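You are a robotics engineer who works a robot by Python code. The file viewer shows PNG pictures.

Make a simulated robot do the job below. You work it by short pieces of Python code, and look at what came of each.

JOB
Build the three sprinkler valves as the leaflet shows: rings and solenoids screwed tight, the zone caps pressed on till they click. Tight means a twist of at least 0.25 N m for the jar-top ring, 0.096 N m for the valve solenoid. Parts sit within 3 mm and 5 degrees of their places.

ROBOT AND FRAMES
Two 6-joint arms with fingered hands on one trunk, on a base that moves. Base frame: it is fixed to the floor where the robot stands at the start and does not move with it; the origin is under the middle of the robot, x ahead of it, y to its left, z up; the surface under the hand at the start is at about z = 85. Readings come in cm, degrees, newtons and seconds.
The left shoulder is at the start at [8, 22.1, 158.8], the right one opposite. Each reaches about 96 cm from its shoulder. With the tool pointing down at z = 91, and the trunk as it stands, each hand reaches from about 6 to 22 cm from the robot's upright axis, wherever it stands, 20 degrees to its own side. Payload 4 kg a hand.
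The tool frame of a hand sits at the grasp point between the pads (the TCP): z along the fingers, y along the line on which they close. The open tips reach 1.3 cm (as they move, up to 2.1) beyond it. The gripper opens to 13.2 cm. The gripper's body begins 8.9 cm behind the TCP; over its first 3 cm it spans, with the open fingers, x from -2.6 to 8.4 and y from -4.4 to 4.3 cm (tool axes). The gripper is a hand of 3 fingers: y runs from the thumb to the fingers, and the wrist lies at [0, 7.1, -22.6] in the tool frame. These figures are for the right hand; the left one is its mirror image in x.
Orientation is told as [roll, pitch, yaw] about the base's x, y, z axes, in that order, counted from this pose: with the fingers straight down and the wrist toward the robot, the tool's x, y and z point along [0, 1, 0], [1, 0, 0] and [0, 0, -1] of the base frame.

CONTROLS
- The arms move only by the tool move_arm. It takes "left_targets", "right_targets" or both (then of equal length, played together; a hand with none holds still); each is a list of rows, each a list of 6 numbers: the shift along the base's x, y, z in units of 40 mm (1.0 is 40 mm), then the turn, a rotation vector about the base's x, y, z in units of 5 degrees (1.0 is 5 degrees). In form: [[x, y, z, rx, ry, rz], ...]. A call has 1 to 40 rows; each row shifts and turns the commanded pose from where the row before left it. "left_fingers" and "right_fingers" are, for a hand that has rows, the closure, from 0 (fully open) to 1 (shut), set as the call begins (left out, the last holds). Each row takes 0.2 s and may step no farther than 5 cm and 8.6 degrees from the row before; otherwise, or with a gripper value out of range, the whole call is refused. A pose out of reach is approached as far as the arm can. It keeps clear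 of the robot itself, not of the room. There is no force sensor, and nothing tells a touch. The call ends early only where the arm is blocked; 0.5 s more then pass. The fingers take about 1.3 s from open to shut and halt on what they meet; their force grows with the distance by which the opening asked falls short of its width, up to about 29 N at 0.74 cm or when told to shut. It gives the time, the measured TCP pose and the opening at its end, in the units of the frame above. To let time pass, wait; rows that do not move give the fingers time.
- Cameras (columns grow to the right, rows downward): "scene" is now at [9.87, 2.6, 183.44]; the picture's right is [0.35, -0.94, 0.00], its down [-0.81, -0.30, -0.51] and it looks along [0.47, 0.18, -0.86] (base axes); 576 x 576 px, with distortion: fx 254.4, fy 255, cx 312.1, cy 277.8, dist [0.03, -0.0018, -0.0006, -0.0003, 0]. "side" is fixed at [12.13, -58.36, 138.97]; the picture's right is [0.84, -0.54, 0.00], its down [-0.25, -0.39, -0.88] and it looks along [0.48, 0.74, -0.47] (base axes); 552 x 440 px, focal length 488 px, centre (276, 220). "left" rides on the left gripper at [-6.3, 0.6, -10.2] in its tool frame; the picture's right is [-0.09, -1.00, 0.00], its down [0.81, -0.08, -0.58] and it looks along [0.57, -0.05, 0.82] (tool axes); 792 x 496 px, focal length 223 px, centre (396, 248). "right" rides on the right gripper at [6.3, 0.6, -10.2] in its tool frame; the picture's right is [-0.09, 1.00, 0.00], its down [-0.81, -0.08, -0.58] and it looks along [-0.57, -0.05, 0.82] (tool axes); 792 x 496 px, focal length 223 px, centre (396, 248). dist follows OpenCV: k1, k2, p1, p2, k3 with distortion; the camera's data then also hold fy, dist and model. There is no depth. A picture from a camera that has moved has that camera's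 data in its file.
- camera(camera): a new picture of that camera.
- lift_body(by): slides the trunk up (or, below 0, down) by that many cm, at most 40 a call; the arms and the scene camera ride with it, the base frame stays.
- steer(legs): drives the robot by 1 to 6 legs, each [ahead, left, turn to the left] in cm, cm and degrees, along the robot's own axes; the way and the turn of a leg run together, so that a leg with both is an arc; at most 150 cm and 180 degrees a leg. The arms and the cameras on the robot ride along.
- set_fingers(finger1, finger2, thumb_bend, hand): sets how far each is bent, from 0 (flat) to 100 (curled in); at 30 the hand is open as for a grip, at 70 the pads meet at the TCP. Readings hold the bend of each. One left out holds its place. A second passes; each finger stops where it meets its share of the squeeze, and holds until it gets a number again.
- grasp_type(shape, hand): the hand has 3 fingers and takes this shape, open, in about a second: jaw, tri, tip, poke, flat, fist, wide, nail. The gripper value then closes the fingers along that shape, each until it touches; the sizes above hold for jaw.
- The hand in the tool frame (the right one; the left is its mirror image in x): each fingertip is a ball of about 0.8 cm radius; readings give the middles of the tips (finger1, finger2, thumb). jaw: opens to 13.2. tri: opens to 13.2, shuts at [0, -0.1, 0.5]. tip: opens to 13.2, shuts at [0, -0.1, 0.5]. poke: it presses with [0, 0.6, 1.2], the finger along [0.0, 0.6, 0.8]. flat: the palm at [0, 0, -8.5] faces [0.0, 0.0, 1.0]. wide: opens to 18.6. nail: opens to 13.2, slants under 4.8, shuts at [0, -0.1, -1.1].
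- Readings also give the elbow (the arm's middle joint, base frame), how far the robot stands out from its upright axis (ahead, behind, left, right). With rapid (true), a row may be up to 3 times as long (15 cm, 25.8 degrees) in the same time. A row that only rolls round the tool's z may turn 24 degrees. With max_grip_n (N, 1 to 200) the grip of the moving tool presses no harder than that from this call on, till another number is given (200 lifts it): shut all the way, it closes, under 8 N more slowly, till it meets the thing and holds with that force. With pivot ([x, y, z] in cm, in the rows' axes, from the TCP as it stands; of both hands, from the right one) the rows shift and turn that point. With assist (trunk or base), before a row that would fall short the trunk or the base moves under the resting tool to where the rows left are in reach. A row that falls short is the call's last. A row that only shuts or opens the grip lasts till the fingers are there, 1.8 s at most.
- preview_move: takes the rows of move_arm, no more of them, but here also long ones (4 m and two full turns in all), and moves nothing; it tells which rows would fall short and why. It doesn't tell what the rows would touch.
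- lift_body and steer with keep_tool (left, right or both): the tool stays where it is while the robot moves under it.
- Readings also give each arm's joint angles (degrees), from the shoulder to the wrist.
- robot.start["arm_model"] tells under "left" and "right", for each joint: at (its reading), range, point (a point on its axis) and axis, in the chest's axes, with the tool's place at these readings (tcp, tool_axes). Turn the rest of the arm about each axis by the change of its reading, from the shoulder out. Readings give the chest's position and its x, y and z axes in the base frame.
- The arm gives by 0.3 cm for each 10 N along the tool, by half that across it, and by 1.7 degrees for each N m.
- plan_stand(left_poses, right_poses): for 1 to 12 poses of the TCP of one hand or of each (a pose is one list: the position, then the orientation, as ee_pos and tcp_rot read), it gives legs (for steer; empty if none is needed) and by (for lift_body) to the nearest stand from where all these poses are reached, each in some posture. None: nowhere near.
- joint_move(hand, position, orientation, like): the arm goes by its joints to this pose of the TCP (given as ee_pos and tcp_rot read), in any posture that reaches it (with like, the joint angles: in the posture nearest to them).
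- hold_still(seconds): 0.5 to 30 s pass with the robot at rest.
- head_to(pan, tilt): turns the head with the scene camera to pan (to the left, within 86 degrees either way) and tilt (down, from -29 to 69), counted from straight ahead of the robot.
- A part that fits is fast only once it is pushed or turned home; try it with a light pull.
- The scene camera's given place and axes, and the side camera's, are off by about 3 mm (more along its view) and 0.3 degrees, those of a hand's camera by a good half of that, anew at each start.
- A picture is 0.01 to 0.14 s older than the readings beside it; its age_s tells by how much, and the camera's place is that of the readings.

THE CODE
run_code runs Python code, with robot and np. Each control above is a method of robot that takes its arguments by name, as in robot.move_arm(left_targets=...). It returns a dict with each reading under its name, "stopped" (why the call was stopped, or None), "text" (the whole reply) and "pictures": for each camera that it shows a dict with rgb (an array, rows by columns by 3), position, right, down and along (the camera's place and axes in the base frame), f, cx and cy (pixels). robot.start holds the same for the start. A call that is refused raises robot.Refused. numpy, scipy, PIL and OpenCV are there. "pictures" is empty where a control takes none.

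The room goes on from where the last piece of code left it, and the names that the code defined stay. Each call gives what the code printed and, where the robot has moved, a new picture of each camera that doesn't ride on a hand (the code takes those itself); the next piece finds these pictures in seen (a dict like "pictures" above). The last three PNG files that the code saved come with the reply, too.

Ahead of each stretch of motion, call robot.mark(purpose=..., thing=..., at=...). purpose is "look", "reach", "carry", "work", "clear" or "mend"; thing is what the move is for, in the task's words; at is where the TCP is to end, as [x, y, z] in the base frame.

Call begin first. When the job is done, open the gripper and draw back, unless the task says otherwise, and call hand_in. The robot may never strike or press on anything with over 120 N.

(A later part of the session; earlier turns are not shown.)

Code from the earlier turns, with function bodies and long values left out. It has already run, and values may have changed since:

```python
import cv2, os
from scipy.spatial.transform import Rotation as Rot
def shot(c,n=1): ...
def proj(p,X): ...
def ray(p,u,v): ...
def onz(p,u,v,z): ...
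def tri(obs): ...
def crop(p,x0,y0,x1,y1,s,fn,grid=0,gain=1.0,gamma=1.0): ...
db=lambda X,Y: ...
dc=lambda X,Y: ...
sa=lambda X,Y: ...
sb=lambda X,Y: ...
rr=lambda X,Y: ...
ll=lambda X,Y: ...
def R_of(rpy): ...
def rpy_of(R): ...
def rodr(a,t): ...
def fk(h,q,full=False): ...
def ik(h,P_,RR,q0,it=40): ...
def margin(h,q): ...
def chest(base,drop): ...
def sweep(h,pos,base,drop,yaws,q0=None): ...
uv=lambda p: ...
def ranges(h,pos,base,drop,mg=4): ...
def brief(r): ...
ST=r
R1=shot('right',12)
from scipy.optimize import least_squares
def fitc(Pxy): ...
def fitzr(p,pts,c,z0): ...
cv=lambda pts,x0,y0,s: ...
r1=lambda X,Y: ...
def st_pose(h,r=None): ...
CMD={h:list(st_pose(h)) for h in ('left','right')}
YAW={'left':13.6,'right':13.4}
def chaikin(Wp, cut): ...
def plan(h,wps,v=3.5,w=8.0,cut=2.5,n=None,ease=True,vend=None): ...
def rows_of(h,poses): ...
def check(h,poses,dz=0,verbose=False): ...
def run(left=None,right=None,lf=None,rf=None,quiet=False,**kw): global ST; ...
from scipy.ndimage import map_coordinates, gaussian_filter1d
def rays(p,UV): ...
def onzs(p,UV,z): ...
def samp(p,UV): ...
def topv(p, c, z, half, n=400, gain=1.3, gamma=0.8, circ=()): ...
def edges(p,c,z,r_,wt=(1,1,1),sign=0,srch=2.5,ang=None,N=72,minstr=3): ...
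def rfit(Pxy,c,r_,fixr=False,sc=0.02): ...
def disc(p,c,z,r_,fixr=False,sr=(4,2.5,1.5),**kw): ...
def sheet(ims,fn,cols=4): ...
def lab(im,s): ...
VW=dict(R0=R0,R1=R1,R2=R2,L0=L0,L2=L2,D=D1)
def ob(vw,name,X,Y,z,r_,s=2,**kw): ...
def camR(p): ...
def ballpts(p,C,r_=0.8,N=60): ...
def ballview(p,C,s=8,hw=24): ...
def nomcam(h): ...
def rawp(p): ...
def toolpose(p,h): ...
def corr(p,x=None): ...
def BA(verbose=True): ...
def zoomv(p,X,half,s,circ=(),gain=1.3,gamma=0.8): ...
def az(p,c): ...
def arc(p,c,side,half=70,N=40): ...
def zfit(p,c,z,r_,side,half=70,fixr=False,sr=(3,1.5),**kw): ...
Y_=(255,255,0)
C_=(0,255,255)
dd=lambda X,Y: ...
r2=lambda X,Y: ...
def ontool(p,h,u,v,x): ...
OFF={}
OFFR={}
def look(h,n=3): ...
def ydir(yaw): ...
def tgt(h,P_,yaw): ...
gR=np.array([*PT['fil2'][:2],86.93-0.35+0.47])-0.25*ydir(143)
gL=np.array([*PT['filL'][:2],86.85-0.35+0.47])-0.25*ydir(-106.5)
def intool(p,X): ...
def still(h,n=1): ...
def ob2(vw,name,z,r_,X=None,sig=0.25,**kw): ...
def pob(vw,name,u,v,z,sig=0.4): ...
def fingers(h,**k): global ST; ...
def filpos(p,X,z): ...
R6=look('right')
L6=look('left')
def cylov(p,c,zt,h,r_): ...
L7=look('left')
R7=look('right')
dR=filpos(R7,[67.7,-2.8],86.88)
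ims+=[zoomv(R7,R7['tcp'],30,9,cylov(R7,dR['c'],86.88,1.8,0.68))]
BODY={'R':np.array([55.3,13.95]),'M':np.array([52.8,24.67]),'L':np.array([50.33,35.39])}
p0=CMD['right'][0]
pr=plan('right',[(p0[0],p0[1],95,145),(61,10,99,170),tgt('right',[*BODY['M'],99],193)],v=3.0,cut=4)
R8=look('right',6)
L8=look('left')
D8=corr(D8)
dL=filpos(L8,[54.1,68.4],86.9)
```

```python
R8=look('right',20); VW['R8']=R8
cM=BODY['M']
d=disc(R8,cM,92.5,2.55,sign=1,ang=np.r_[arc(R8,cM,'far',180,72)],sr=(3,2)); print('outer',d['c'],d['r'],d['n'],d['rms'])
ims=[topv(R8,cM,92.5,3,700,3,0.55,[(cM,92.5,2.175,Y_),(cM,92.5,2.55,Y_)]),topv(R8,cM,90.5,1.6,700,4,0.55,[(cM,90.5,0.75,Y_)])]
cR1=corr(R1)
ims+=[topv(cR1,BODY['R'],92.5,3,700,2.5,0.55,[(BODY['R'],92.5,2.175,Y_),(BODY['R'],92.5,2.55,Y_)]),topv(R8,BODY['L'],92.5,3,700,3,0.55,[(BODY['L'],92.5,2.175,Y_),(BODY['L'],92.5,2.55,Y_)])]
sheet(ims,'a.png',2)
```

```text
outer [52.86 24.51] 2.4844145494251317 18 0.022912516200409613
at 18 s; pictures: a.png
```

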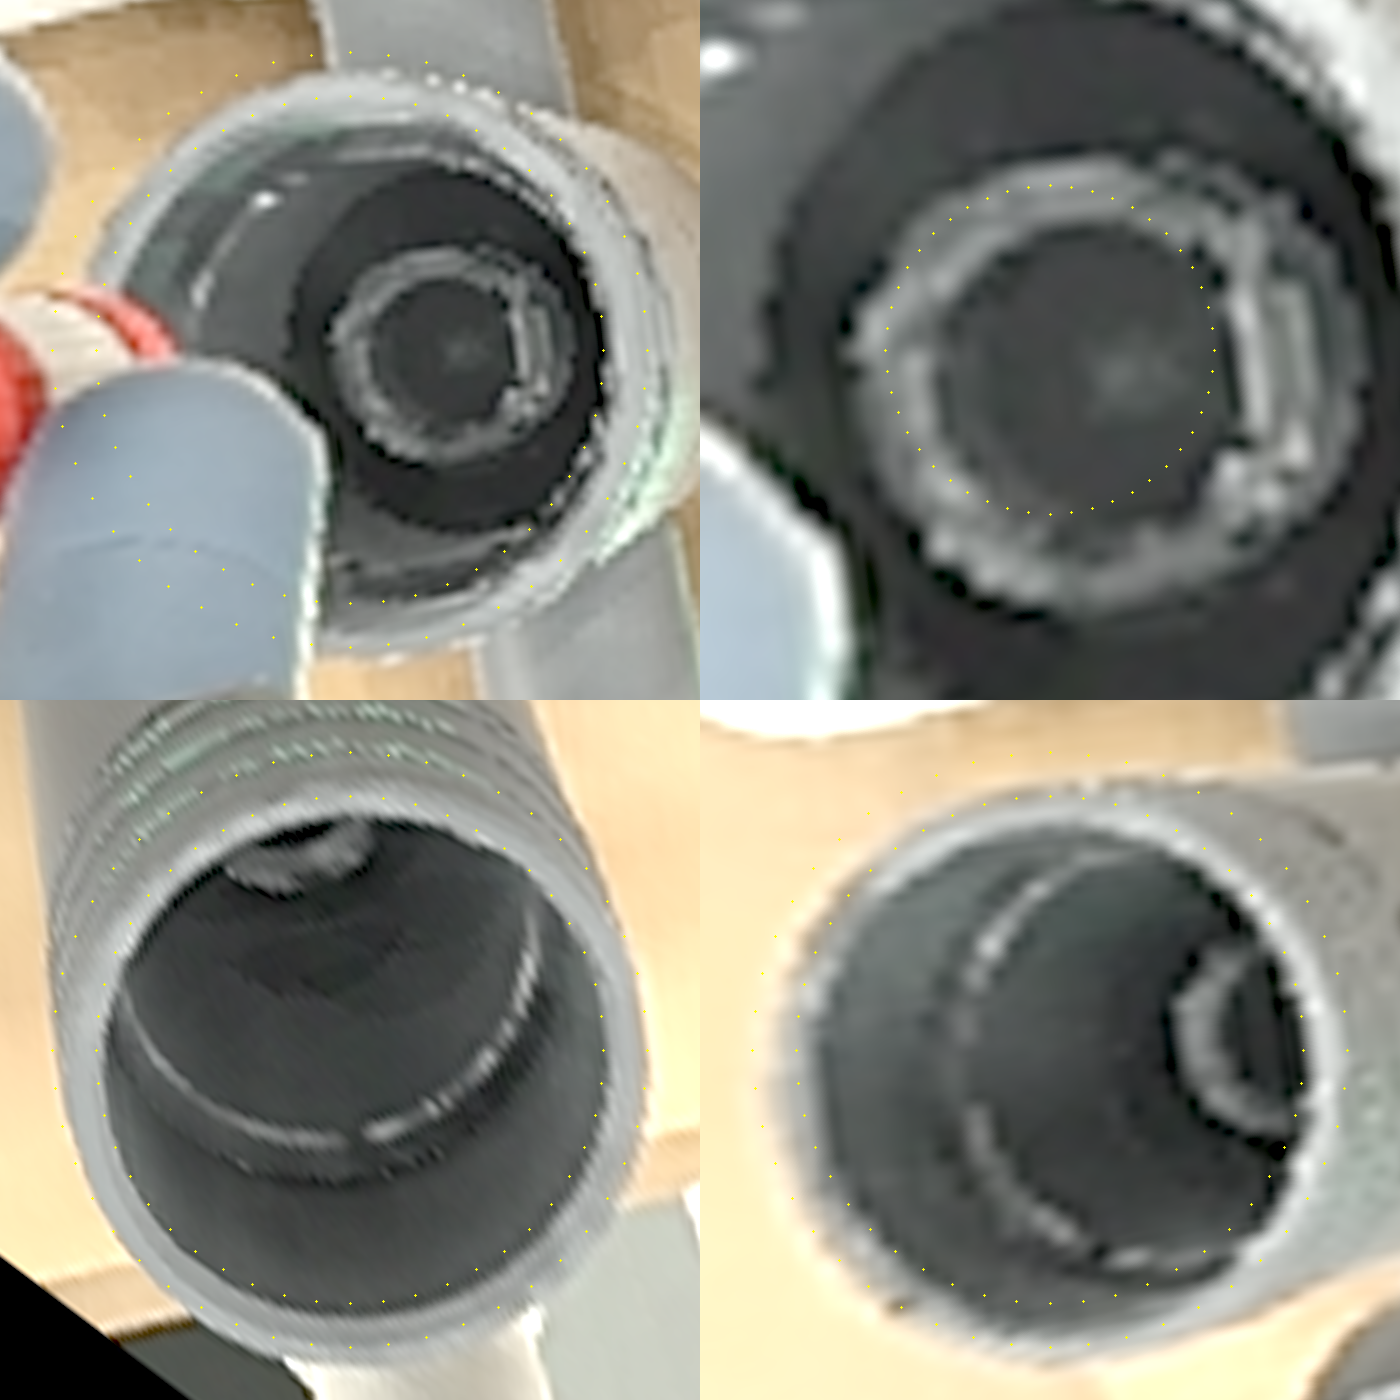

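```python
def fingermask(p,E,h='right',pad=1.15):
    # keep only edge points whose rays miss the finger chains and the TCP region
    tips=np.array(p['tipsnow']); keep=np.ones(len(E),bool); d=rays(p,E); d/=np.linalg.norm(d,axis=1)[:,None]
    for t in tips:
        sg=np.sign(t[1]); kn=np.array([t[0],sg*(4.0+0.42*abs(t[1])),-4.4]); mid=(t+kn)/2+[0,sg*0.5,0.5]
        for a,b,rad in ((t,mid,0.85),(mid,kn,0.95),(kn,np.array([t[0],sg*3,-9]),1.1)):
            for s in np.linspace(0,1,8):
                X=p['tcp']+p['Rt']@(a+(b-a)*s)-p['position']; keep&=np.linalg.norm(X-(d@X)[:,None]*d,axis=1)>rad*pad
    return keep
_look=look
def look(h,n=3):
    p=_look(h,n); p['tipsnow']=ST[h+'_fingertips']; return p
R8['tipsnow']=ST['right_fingertips']
def circ(p,c,z,r_,sr=(3,2,1.3),fixr=False,mask=True,avoid=None,ang=None,**kw):
    c=np.array(c[:2],float)
    for s_ in sr:
        E=edges(p,c,z,r_,srch=s_,N=120,ang=ang,**kw)
        if mask and 'tipsnow' in p and len(E): E=E[fingermask(p,E)]
        if avoid is not None and len(E): E=E[avoid(E)]
        if len(E)<6: return None
        c,r_,e=rfit(onzs(p,E,z),c,r_,fixr,sc=0.012*s_)
    ok=np.abs(e)<0.05
    return dict(c=c,r=r_,z=z,E=E[ok],n=int(ok.sum()),tot=len(E),rms=float(np.sqrt((e[ok]**2).mean())),px=proj(p,[c[0],c[1],z]))
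def sh(nm,d): print(nm,None if d is None else (d['c'].round(3).tolist(),'z',d['z'],'r',round(d['r'],3),f"{d['n']}/{d.get('tot')}",round(d['rms'],3)))
def dots(im,p,X,half,s,E,col=(255,0,255)):
    u,v=proj(p,X).astype(int)
    for q in E: cv2.circle(im,(int((q[0]-u+half)*s),int((q[1]-v+half)*s)),1,col,-1)
    return im
ims=[]
for z in (92.3,92.5):
  for nm,p,c in (('M',R8,[52.85,24.5]),('L',R8,[50.3,35.2]),('R',cR1,BODY['R'])):
    d=circ(p,c,z,2.2,sign=1,minstr=2); sh(nm,d)
    if z==92.3: X=np.array([*d['c'],z]); hw,s=(35,8) if nm!='R' else (56,5); ims.append(dots(zoomv(p,X,hw,s,gain=2,gamma=0.6),p,X,hw,s,d['E']))
def heldfil(p,zt=0.17,y=0):
    X=p['tcp']+p['Rt']@[0,y,zt]; E=None
    d=disc(p,X,X[2],0.69,sign=-1,wt=(1,-1,0),sr=(3,2,1.2),minstr=1.5,ang=arc(p,X,'far',105,60)); t=intool(p,[*d['c'],X[2]]); print('held',t.round(3).tolist(),round(d['r'],3),d['n']); return t,d
for p in (R7,R8): t,d=heldfil(p)
sheet(ims,'a.png',3)
```

```text
M ([52.68, 24.638], 'z', 92.3, 'r', np.float64(2.167), '48/65', 0.021)
L ([50.046, 35.481], 'z', 92.3, 'r', np.float64(2.182), '97/116', 0.019)
R ([55.375, 13.942], 'z', 92.3, 'r', np.float64(2.275), '33/38', 0.018)
M ([52.638, 24.571], 'z', 92.5, 'r', np.float64(2.174), '45/62', 0.018)
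L ([50.092, 35.282], 'z', 92.5, 'r', np.float64(2.154), '93/113', 0.018)
R ([55.16, 13.895], 'z', 92.5, 'r', np.float64(2.167), '118/119', 0.012)
held [-0.068, -0.035, 0.17] 0.651 60
held [-0.093, -0.047, 0.169] 0.639 60
at 18 s; pictures: a.png
```

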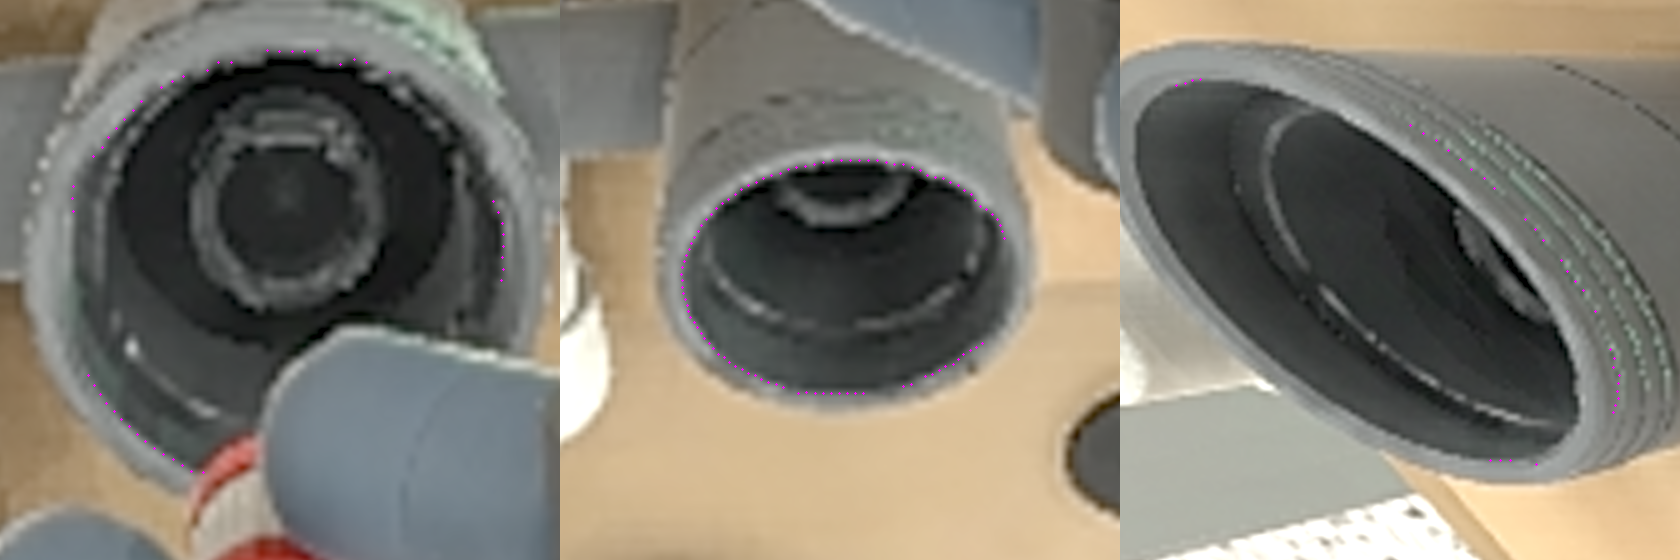

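```python
BODY={'R':np.array([55.16,13.89]),'M':np.array([52.63,24.59]),'L':np.array([50.10,35.29])}
def place_tcp(xy,z,yaw,off):
    R=R_of([0,0,yaw]); return np.array([*xy,z])-R@np.array([off[0],off[1],0])
def tgt(h,P_,yaw,level=True):
    e=-OFFR[h] if level else np.zeros(3)
    r_=rpy_of(Rot.from_rotvec(np.radians([e[0],e[1],0])).as_matrix()@R_of([0,0,yaw]))
    return (*(np.array(P_,float)-OFF[h]),yaw,r_[0],r_[1])
g=place_tcp(BODY['M'],94.5,193,(-0.03,-0.045))
robot.mark(purpose='carry',thing='filter screen',at=[*g[:2].tolist(),93.7])
run(right=plan('right',[tgt('right',g,193)],v=1.6))
R9=look('right',8); print(R9['tcp'],g,rpy_of(R9['Rt']),OFF['right'])
t,d=heldfil(R9)
d=circ(R9,BODY['M'],92.5,2.17,sign=1,minstr=2,sr=(2,1.3)); sh('M',d)
dl=circ(R9,BODY['L'],92.5,2.17,sign=1,minstr=2,sr=(2,1.3)); sh('L',dl)
def side(n=6):
    p=shot('side',n); p['hand']='side'; return corr(p)
D9=side()
X=np.array([*BODY['M'],92.5]); fc=R9['tcp']+R9['Rt']@[-0.03,-0.045,0.17]
sheet([dots(zoomv(R9,X,56,7,[(BODY['M'],92.5,2.17,Y_),(BODY['M'],90.3,1.03,C_),(fc,fc[2],0.69,Y_),(fc,fc[2]-1.8,0.68,(0,255,0))],gain=2,gamma=0.6),R9,X,56,7,d['E']),zoomv(D9,X+[0,0,1],28,14,[(BODY['M'],92.5,2.17,Y_),(fc,fc[2]-1.9,0.68,(0,255,0))])],'a.png',2)
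```

```text
t=19.5 right at [52.76 24.42 94.55] rot [0.1, 0.0, -166.8] err [-0.14 -0.15  0.23] [-0.35  0.26  0.2 ] w=0.63 q=[-49.3, -1.2, 0.0, 90.8, -32.8, -65.1, -122.8] chest z 158.89
[52.73 24.37 94.56] [52.59 24.55 94.5 ] [   0.      0.02 -166.92] [-0.17 -0.2   0.24]
held [-0.106, -0.043, 0.17] 0.65 60
M ([52.71, 24.563], 'z', 92.5, 'r', np.float64(2.187), '25/33', 0.017)
L ([50.118, 35.441], 'z', 92.5, 'r', np.float64(2.26), '85/108', 0.024)
at 19 s; pictures: scene, side, a.png
```

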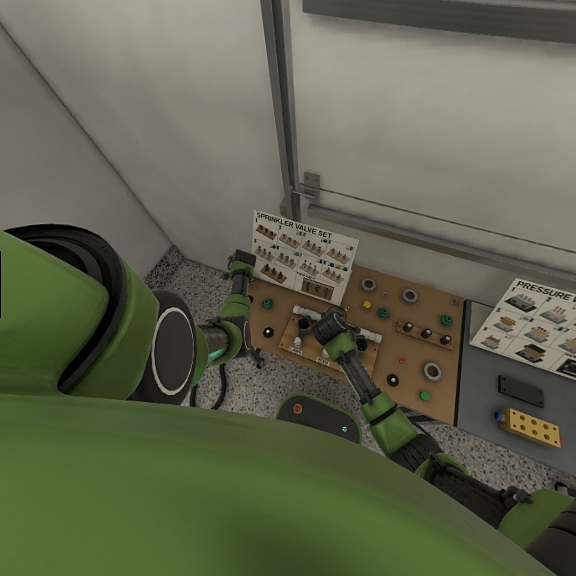

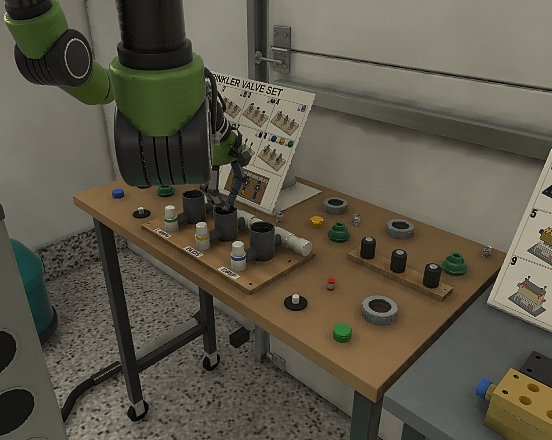

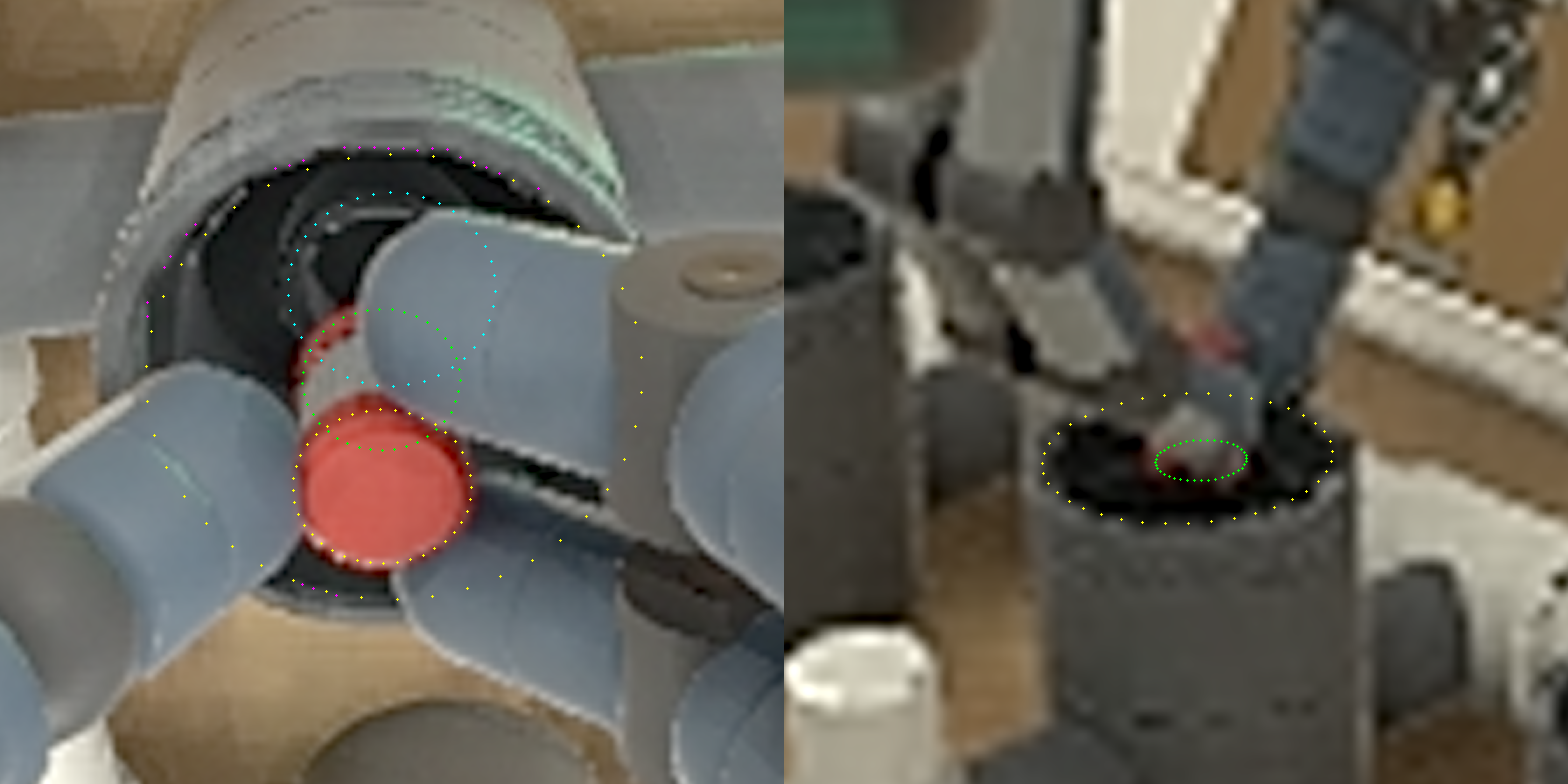

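```python
g=place_tcp([52.70,24.60],93.72,193,(-0.05,-0.12))
robot.mark(purpose='carry',thing='filter screen',at=g.tolist())
run(right=plan('right',[tgt('right',g,193)],v=0.5))
R10=look('right',8); print(R10['tcp'],g,rpy_of(R10['Rt']),OFF['right'])
t,d=heldfil(R10)
d=circ(R10,BODY['M'],92.5,2.17,sign=1,minstr=2,sr=(2,1.3)); sh('M',d)
D9=side()
def filview(p,c,off=(-0.05,-0.045,0.17),D=None):
    X=np.array([*c,92.3]); fc=p['tcp']+p['Rt']@np.array(off)
    ims=[zoomv(p,X,49,8,[(c,92.5,2.17,Y_),(c,90.3,1.03,C_),(fc,fc[2],0.69,Y_),(c,fc[2]-1.8,0.68,(0,255,0))],gain=2,gamma=0.6)]
    if D is not None: ims+=[zoomv(D,X+[0,0,0.5],28,14,[(c,92.5,2.17,Y_),(c,fc[2]-1.9,0.68,(0,255,0))])]
    sheet(ims,'a.png',len(ims))
filview(R10,[52.70,24.60],D=D9)
```

```text
t=20.3 right at [52.45 24.63 93.69] rot [0.1, 0.0, -166.8] err [-0.32 -0.09  0.21] [-0.35  0.24  0.2 ] w=0.63 q=[-49.6, -0.8, 0.0, 89.1, -33.3, -64.2, -121.6] chest z 158.89
[52.57 24.68 93.78] [52.59 24.52 93.72] [   0.14    0.04 -166.95] [-0.2  -0.04  0.3 ]
held [-0.112, -0.044, 0.17] 0.644 60
M ([52.587, 24.572], 'z', 92.5, 'r', np.float64(2.197), '31/33', 0.019)
at 20 s; pictures: scene, side, a.png
```

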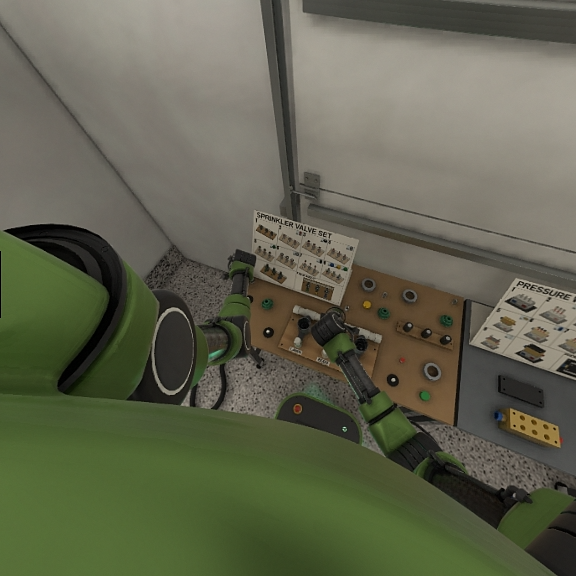

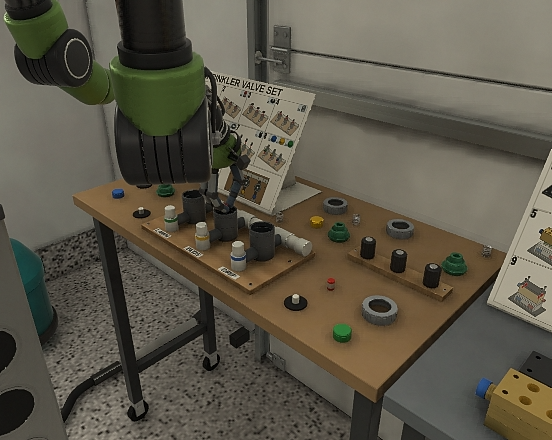

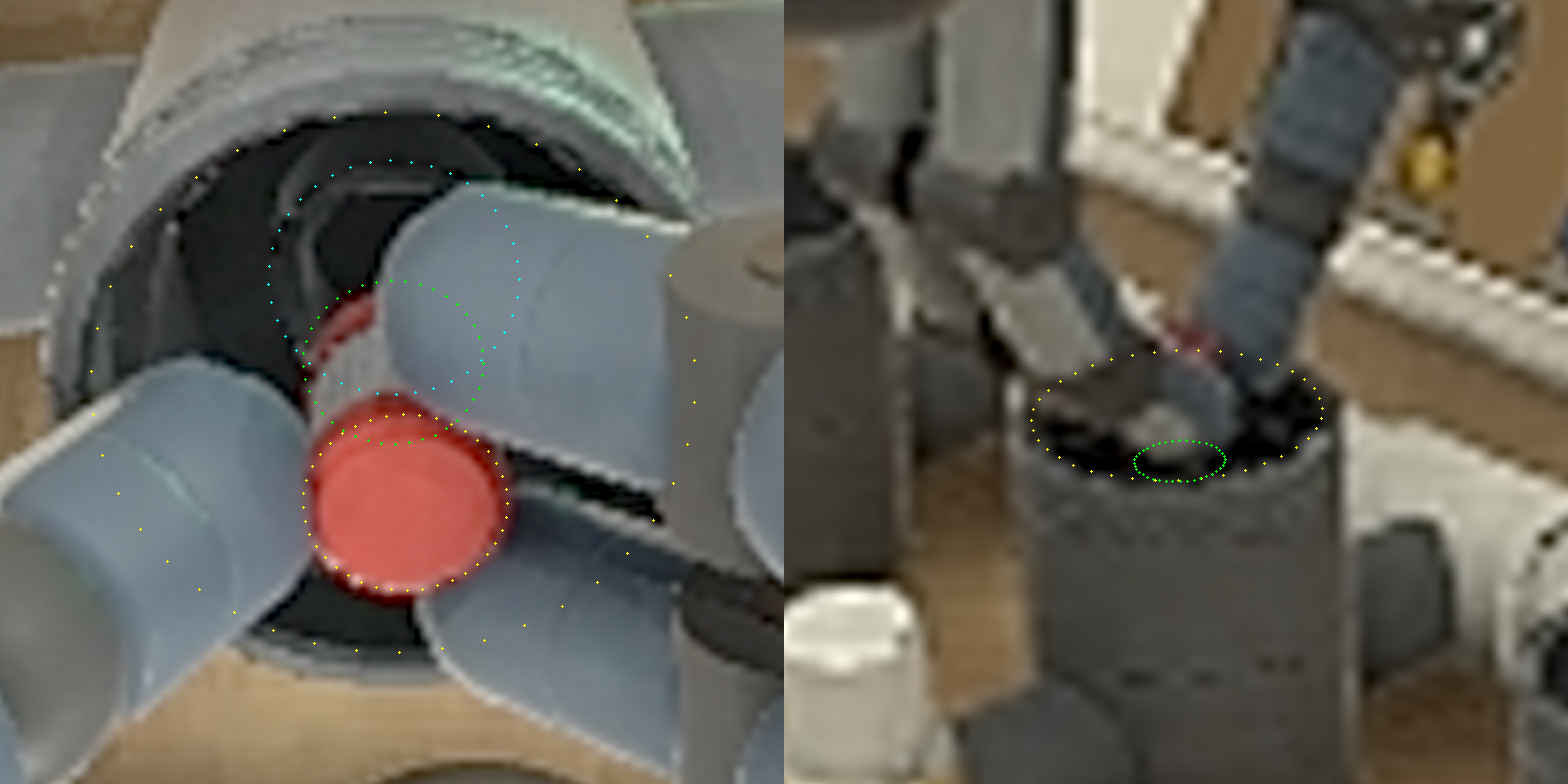

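```python
def silh(p,c,r_,z0,z1,sign=1,wt=(1,1,1),srch=3,N=30,minstr=4,mask=True,it=2):
    """vertical cylinder: azimuths of both silhouettes"""
    c=np.array(c[:2],float); out={}
    for k in range(it):
        o=p['position'][:2]; D=np.linalg.norm(c-o); a0=np.arctan2(*(c-o)[::-1]); al=np.arcsin(r_/D); L=np.sqrt(D*D-r_*r_); res=[];EE=[]
        for sg in (1,-1):
            a=a0+sg*al; z=np.linspace(z0,z1,N); xy=o+L*np.array([np.cos(a),np.sin(a)])
            A=proj(p,np.c_[np.tile(xy,(N,1)),z]); T=A[-1]-A[0]; T/=np.linalg.norm(T); Nn=np.array([T[1],-T[0]])
            a2=a+sg*0.01; Nn*=np.sign((proj(p,[*(o+L*np.array([np.cos(a2),np.sin(a2)])),z0])-A[0])@Nn)
            sr=srch if k==0 else 1.5
            s=np.arange(-sr-1.5,sr+1.51,0.1); pr_=0
            for of in (-0.7,0,0.7): pr_=pr_+samp(p,(A+of*T)[:,None]+s[None,:,None]*Nn)@np.array(wt,float)/3/np.abs(wt).sum()
            g=gaussian_filter1d(pr_,5,axis=1,order=1,mode='nearest')*10; g=np.abs(g) if sign==0 else g*sign
            g[:,np.abs(s)>sr]=-1e9; kk=g.argmax(1); ok=(g.max(1)>minstr)&(np.abs(s[kk])<sr-0.15)
            E=(A+s[kk][:,None]*Nn)[ok]
            if mask and 'tipsnow' in p and len(E): E=E[fingermask(p,E)]
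            if len(E)<3: return None
            d=rays(p,E); azs=(np.arctan2(d[:,1],d[:,0])-a0+np.pi)%(2*np.pi)-np.pi
            res.append((np.median(azs),np.median(np.abs(azs-np.median(azs)))*L,len(E))); EE.append(E)
        al2=(res[0][0]-res[1][0])/2; am=a0+(res[0][0]+res[1][0])/2
        c=o+r_/np.sin(al2)*np.array([np.cos(am),np.sin(am)])
    return dict(c=c,D=r_/np.sin(al2),sin=np.sin(al2),res=[(round(x[1],3),x[2]) for x in res],E=np.vstack(EE))
ims=[]
for nm,p,k,z0,z1 in (('R1',cR1,'R',88.5,91.2),('R8',R8,'L',89.5,91.3),('R8',R8,'M',86.5,88.3),('R9',R9,'M',86.5,88.3),('R10',R10,'M',86.5,88.3)):
    D=np.linalg.norm(BODY[k]-p['position'][:2])
    d=silh(p,BODY[k],2.48,z0,z1,mask=False); print(nm,k,'r from nominal D',round(d['sin']*D,3),'c',d['c'].round(3).tolist(),d['res'],'tool',intool(p,[*d['c'],91.5]).round(3).tolist())
    X=np.array([*BODY[k],89]); hw,s=(50,5) if nm!='R1' else (83,3); ims.append(cv2.resize(dots(zoomv(p,X,hw,s,gain=1.5,gamma=0.8),p,X,hw,s,d['E']),(500,500)))
sheet(ims,'a.png',3)
```

```text
R1 R r from nominal D 2.481 c [55.168, 13.893] [(np.float64(0.007), 30), (np.float64(0.011), 30)] tool [6.255, -20.668, 7.049]
R8 L r from nominal D 2.464 c [50.063, 35.393] [(np.float64(0.054), 30), (np.float64(0.022), 23)] tool [-10.985, 0.1, 7.563]
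R8 M r from nominal D 2.348 c [52.57, 24.922] [(np.float64(0.045), 22), (np.float64(0.019), 5)] tool [-0.218, 0.024, 7.597]
Traceback (most recent call last):
  File "code29", line 27, in <module>
    d=silh(p,BODY[k],2.48,z0,z1,mask=False); print(nm,k,'r from nominal D',round(d['sin']*D,3),'c',d['c'].round(3).tolist(),d['res'],'tool',intool(p,[*d['c'],91.5]).round(3).tolist())
                                                                                 ~^^^^^^^
TypeError: 'NoneType' object is not subscriptable
at 20 s; pictures: none, as the robot has not moved
```

```python
c=BODY['M']
cs=[(c,86.2,2.48,(0,255,0)),(c,89.3,2.48,C_),(c,92.5,2.17,Y_)]
sheet([zoomv(R10,np.array([*c,89]),100,7,cs,gain=1.5,gamma=0.8)],'a.png',1)
sheet([zoomv(R8,np.array([*c,89]),70,10,cs,gain=1.5,gamma=0.8)],'b.png',1)
```

```text
at 20 s; pictures: a.png, b.png
```

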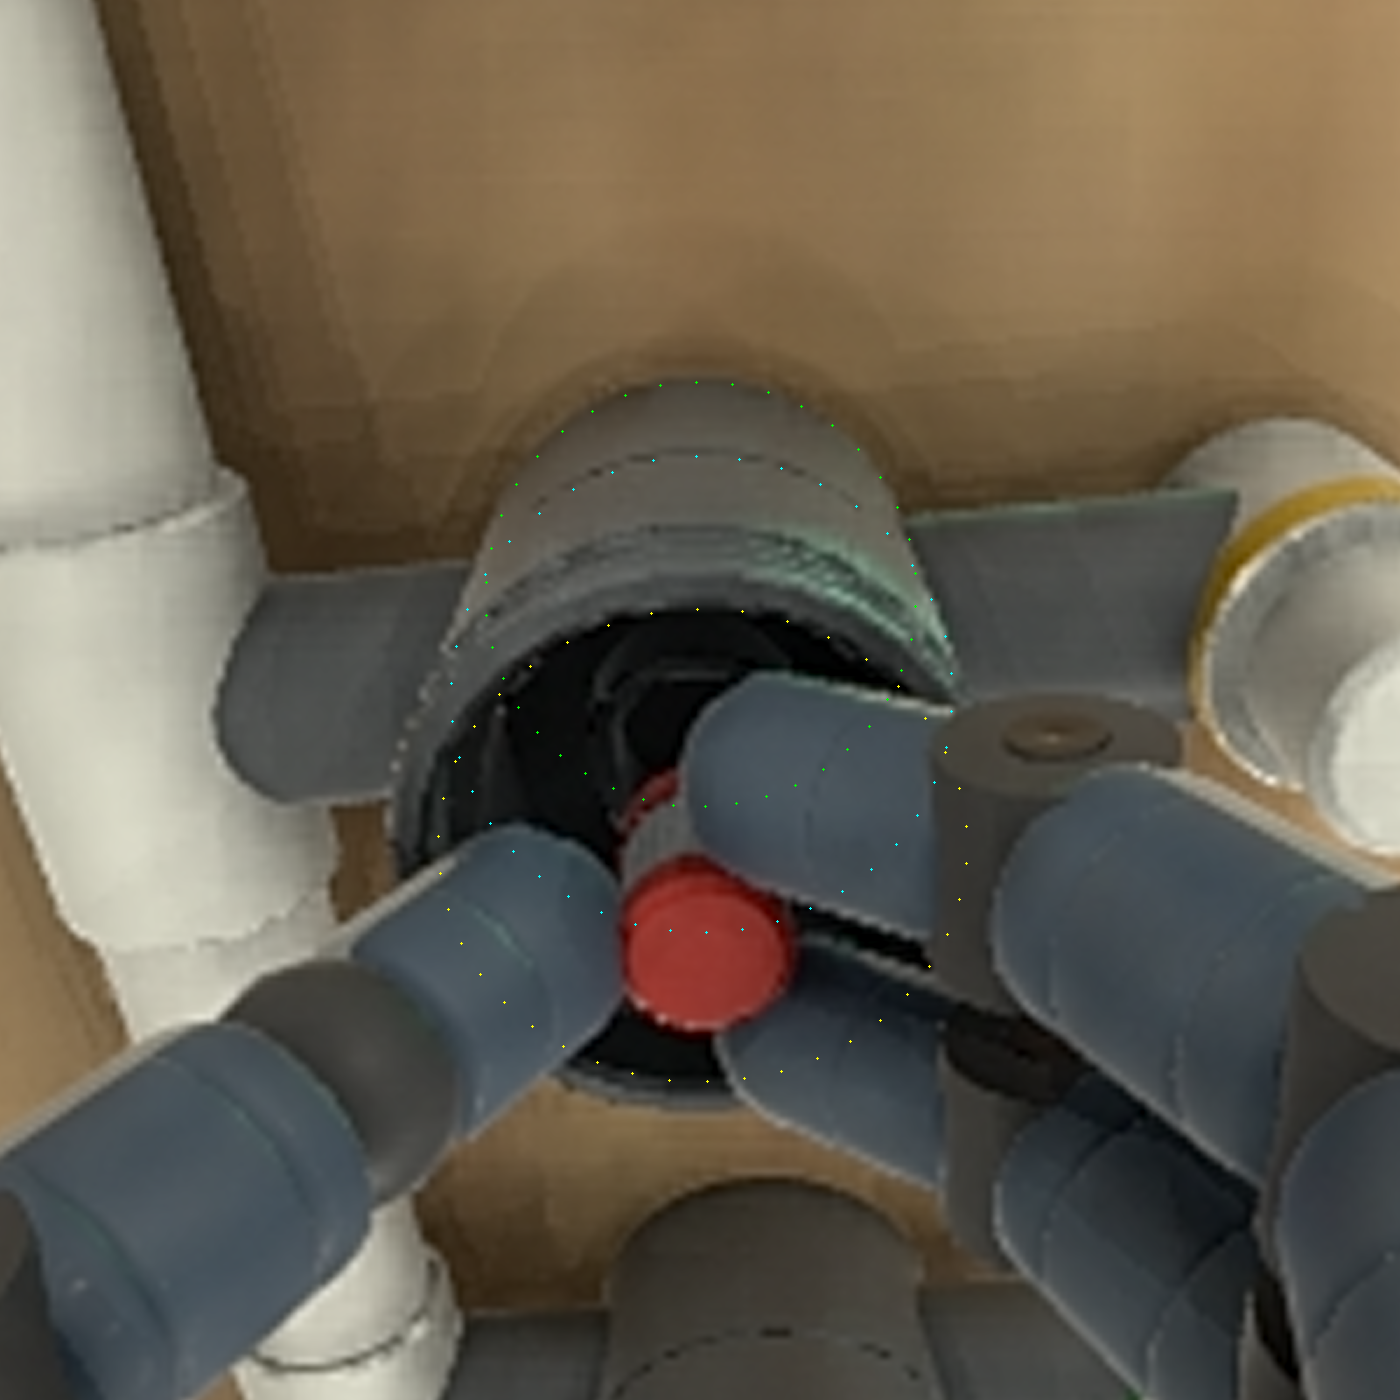

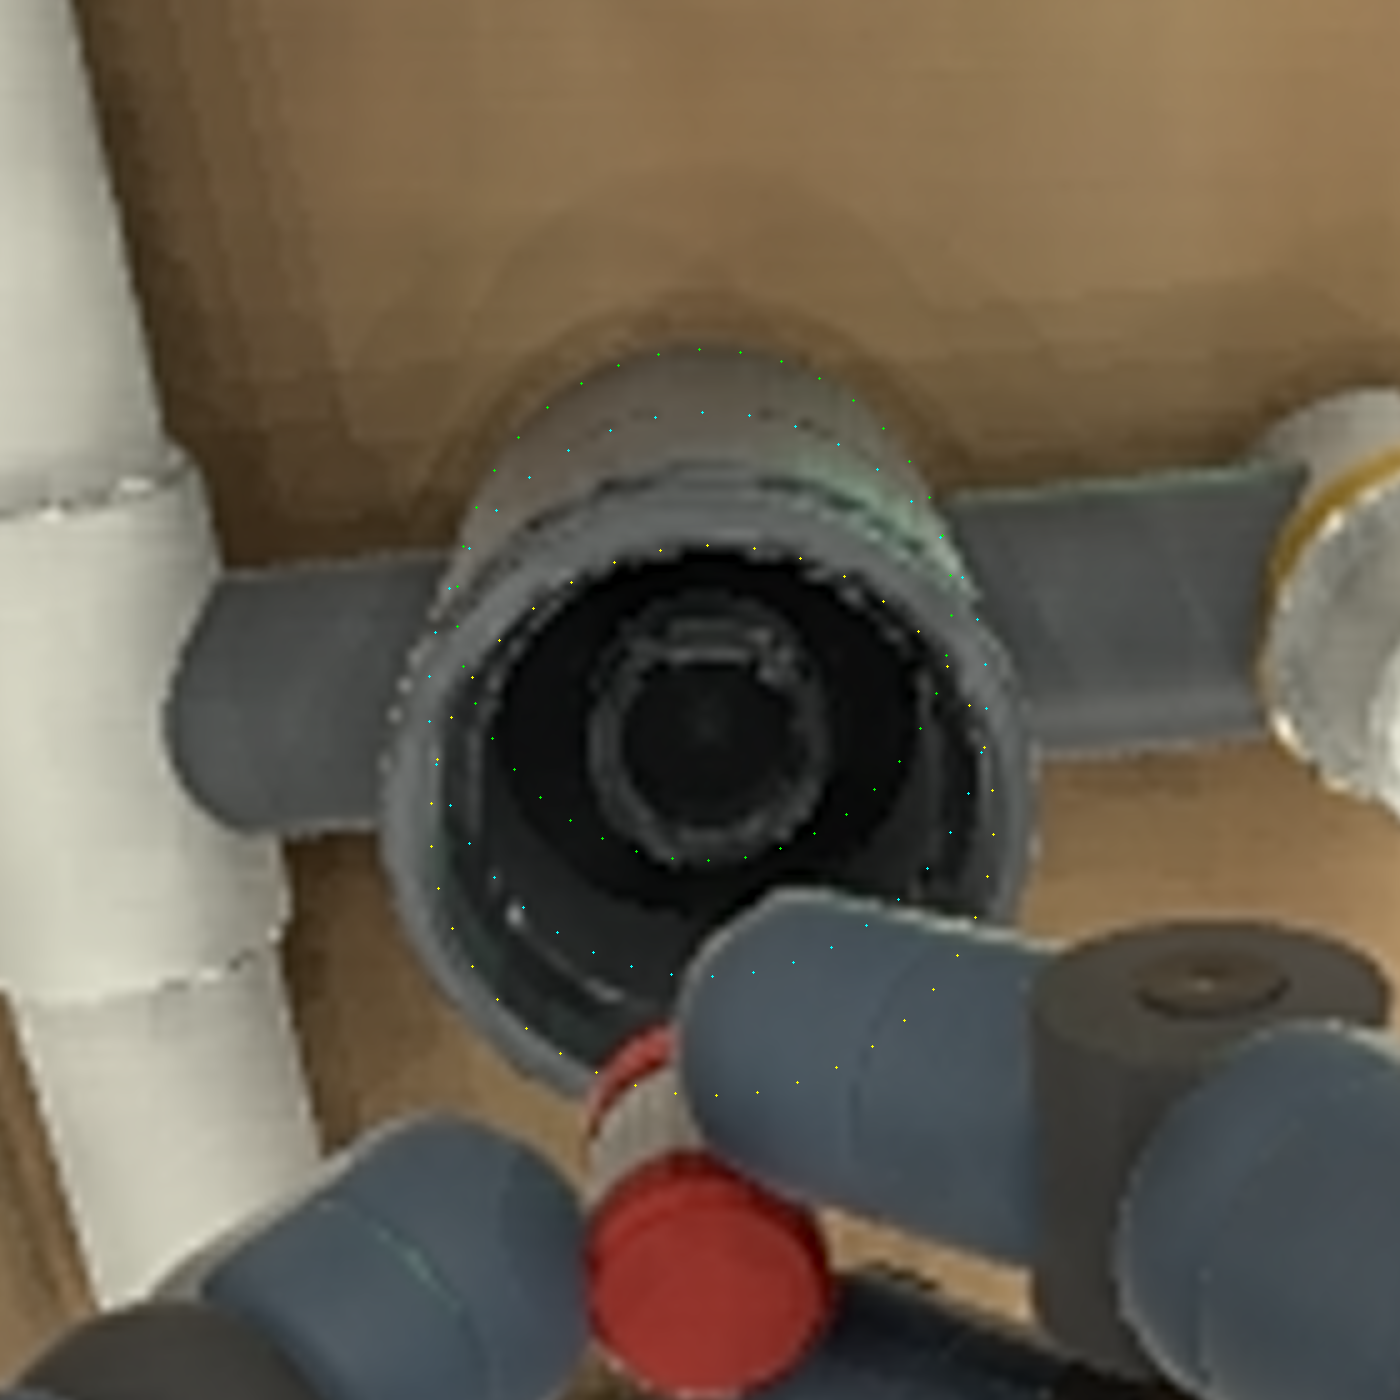

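```python
def bodyfit(p,c0,feat=None,dzsig=0.08,show=None,it=(2.5,1.5,1.3)):
    c=np.array(c0[:2],float); dz=0.
    feat=feat or BFEAT
    for s_ in it:
        Es=[]
        for (z,r_,sd,half,kw) in feat:
            E=edges(p,c,z+dz,r_,srch=s_,ang=arc(p,c,sd,half,int(half*0.8)),**kw)
            if len(E): E=E[fingermask(p,E)]
            if len(E) and 'held' in p: E=E[p['held'](E)]
            Es.append(E)
        def f(x):
            o=[(np.linalg.norm(onzs(p,E,ft[0]+x[2])[:,:2]-x[:2],axis=1)-ft[1])/0.04 for E,ft in zip(Es,feat) if len(E)]
            return np.concatenate(o+[[x[2]/dzsig*2]])
        s=least_squares(f,[*c,dz],loss='soft_l1'); c,dz=s.x[:2],s.x[2]
    rs=[(len(E),round(float(np.median(np.linalg.norm(onzs(p,E,ft[0]+dz)[:,:2]-c,axis=1)-ft[1])),3) if len(E) else None) for E,ft in zip(Es,feat)]
    t=intool(p,[*c,92.5+dz]); print('body',c.round(3).tolist(),'dz',round(dz,3),rs,'in tool',t.round(3).tolist())
    return dict(c=c,dz=dz,tool=t,E=np.vstack([E for E in Es if len(E)]))
BFEAT=[(86.2,2.5,'near',55,dict(wt=(1,0,-1),sign=1,minstr=1.5)),(92.5,2.17,'near',110,dict(sign=1,minstr=3)),(92.55,2.48,'far',85,dict(wt=(1,0,-1),sign=1,minstr=3))]
for p in (R8,R9,R10): bodyfit(p,BODY['M'])
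def nudge(h,dt=(0,0),dz=0,p=None,**kw):
    R=CMD[h][1]; d=R@np.array([dt[0],dt[1],0]); d[2]=dz; e=rpy_of(R)
    return run(**{h:plan(h,[(*(CMD[h][0]+d),YAW[h],e[0],e[1])],v=0.6)},**kw)
nudge('right',(0.17,0.11),-0.08)
R11=look('right',8); print(R11['tcp']); heldfil(R11); b=bodyfit(R11,BODY['M'])
filview(R11,b['c'])
```

```text
body [52.643, 24.54] dz 0.095 [(42, 0.007), (60, -0.001), (26, 0.001)] in tool [0.173, 0.046, 6.503]
body [52.732, 24.54] dz 0.04 [(41, -0.001), (33, 0.005), (12, 0.013)] in tool [-0.163, -0.038, 2.02]
body [52.702, 24.539] dz 0.063 [(41, -0.004), (34, 0.019), (15, 0.005)] in tool [0.165, -0.1, 1.213]
t=20.8 right at [52.51 24.48 93.53] rot [0.1, 0.0, -166.8] err [-0.19 -0.05  0.13] [-0.35  0.24  0.2 ] w=0.63 q=[-49.6, -1.1, 0.0, 89.2, -33.4, -63.9, -121.5] chest z 158.89
[52.43 24.47 93.51]
held [-0.083, -0.057, 0.17] 0.656 60
body [52.655, 24.538] dz -0.047 [(44, -0.015), (33, 0.038), (19, -0.0)] in tool [-0.02, -0.231, 1.054]
at 21 s; pictures: scene, side, a.png
```

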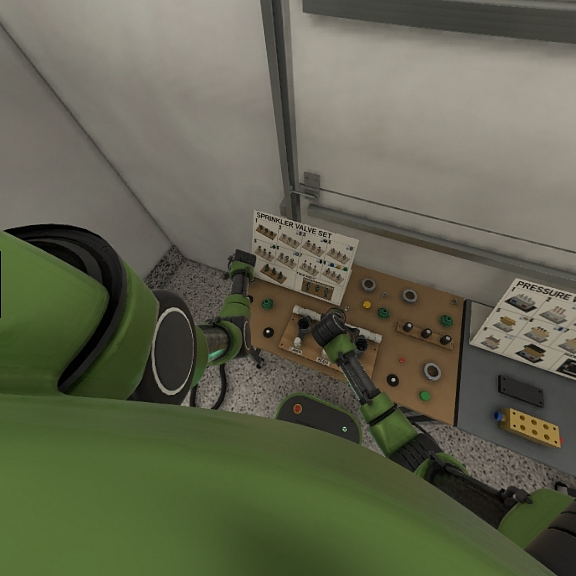

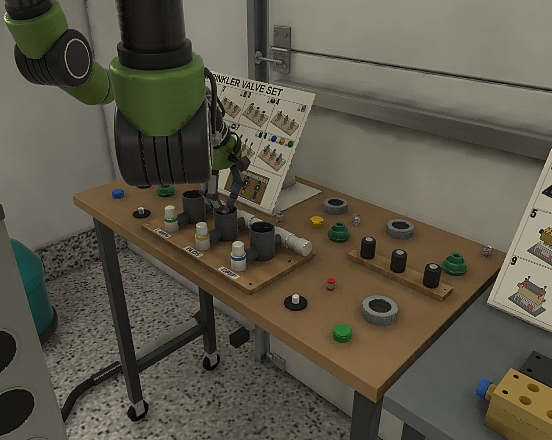

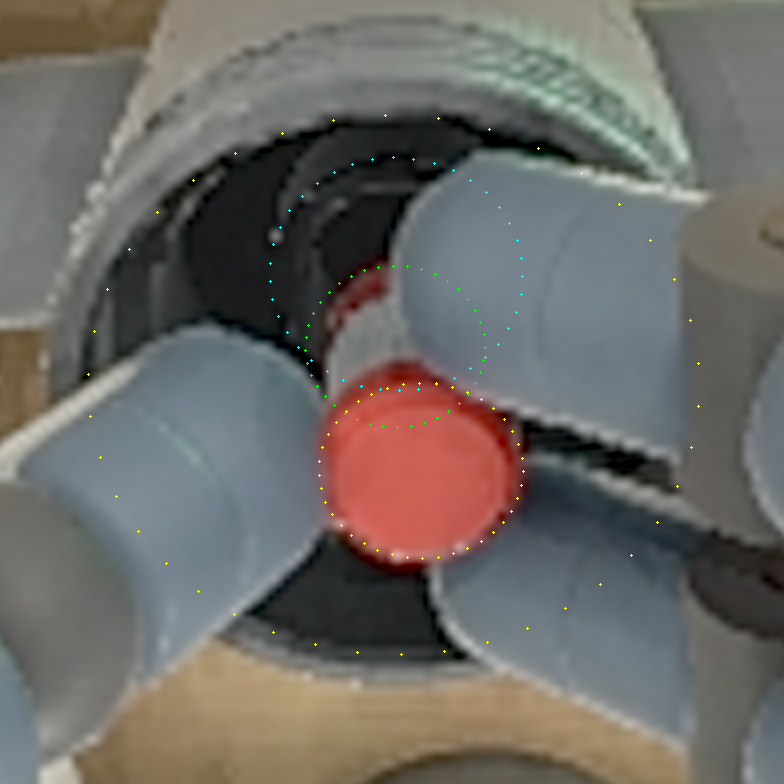

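```python
nudge('right',(0.02,-0.15),0.06)
R12=look('right',8); heldfil(R12); b=bodyfit(R12,[52.65,24.54])
filview(R12,b['c'])
```

```text
t=21.0 right at [52.52 24.47 93.53] rot [0.1, 0.0, -166.8] err [-0.33 -0.08  0.07] [-0.35  0.24  0.2 ] w=0.63 q=[-49.6, -1.1, 0.0, 89.2, -33.3, -63.9, -121.5] chest z 158.89
held [-0.094, -0.061, 0.17] 0.647 60
body [52.669, 24.53] dz -0.042 [(44, -0.015), (36, 0.032), (19, -0.002)] in tool [-0.023, -0.248, 1.056]
at 21 s; pictures: scene, side, a.png
```

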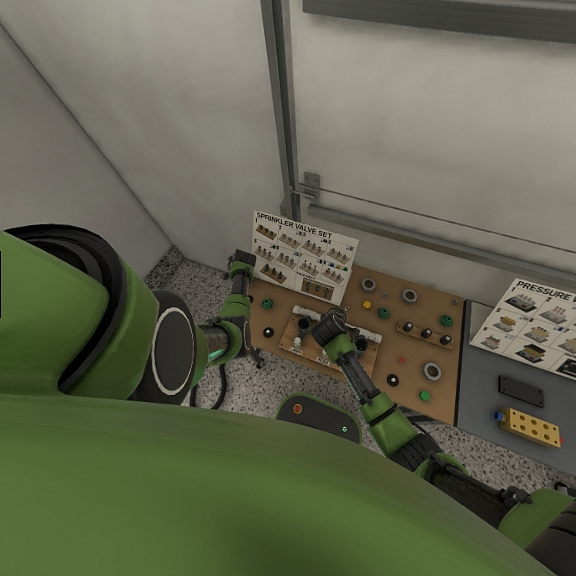

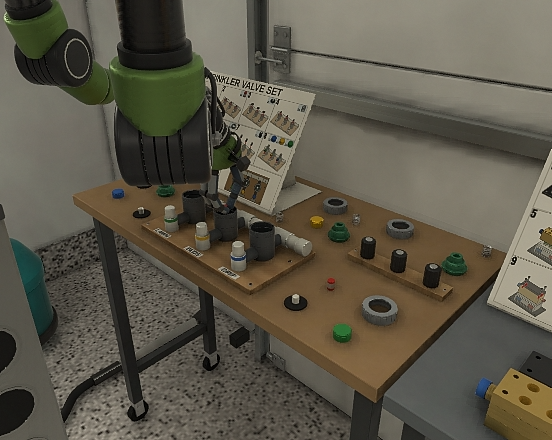

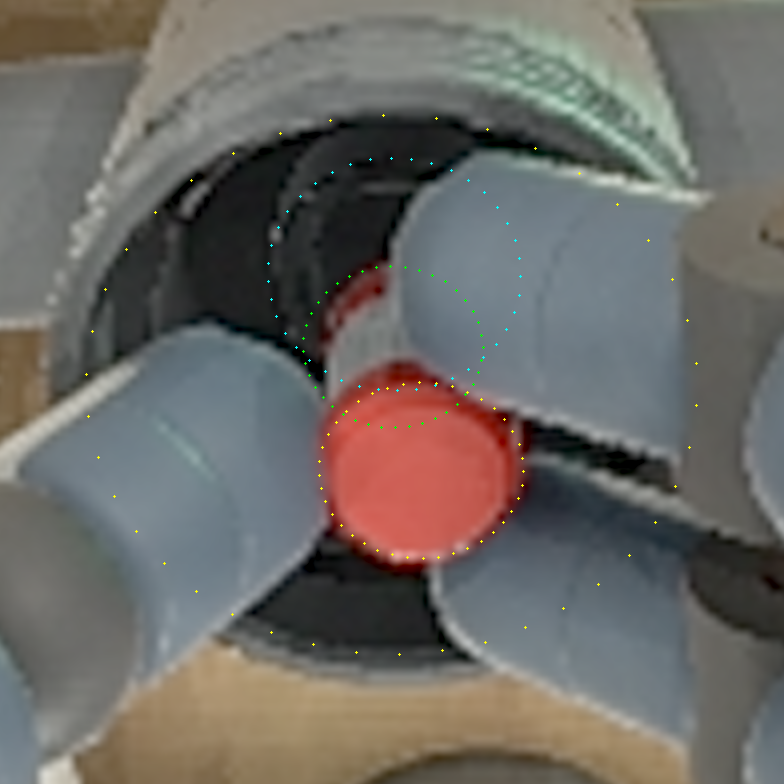

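```python
def wait(s=0.5):
    global ST
    ST=robot.hold_still(seconds=s); return ST
wait(0.5); print(ST['time_s'],ST['right_ee_pos'],ST['right_bend'])
R12=look('right',8); heldfil(R12); b=bodyfit(R12,[52.65,24.54])
filview(R12,b['c'])
```

```text
21.5 [52.55, 24.44, 93.56] [71.0, 70.0, 66.0]
held [-0.079, -0.04, 0.17] 0.663 60
body [52.666, 24.546] dz -0.061 [(44, -0.017), (33, 0.037), (19, -0.005)] in tool [-0.071, -0.214, 1.104]
at 22 s; pictures: scene, side, a.png
```

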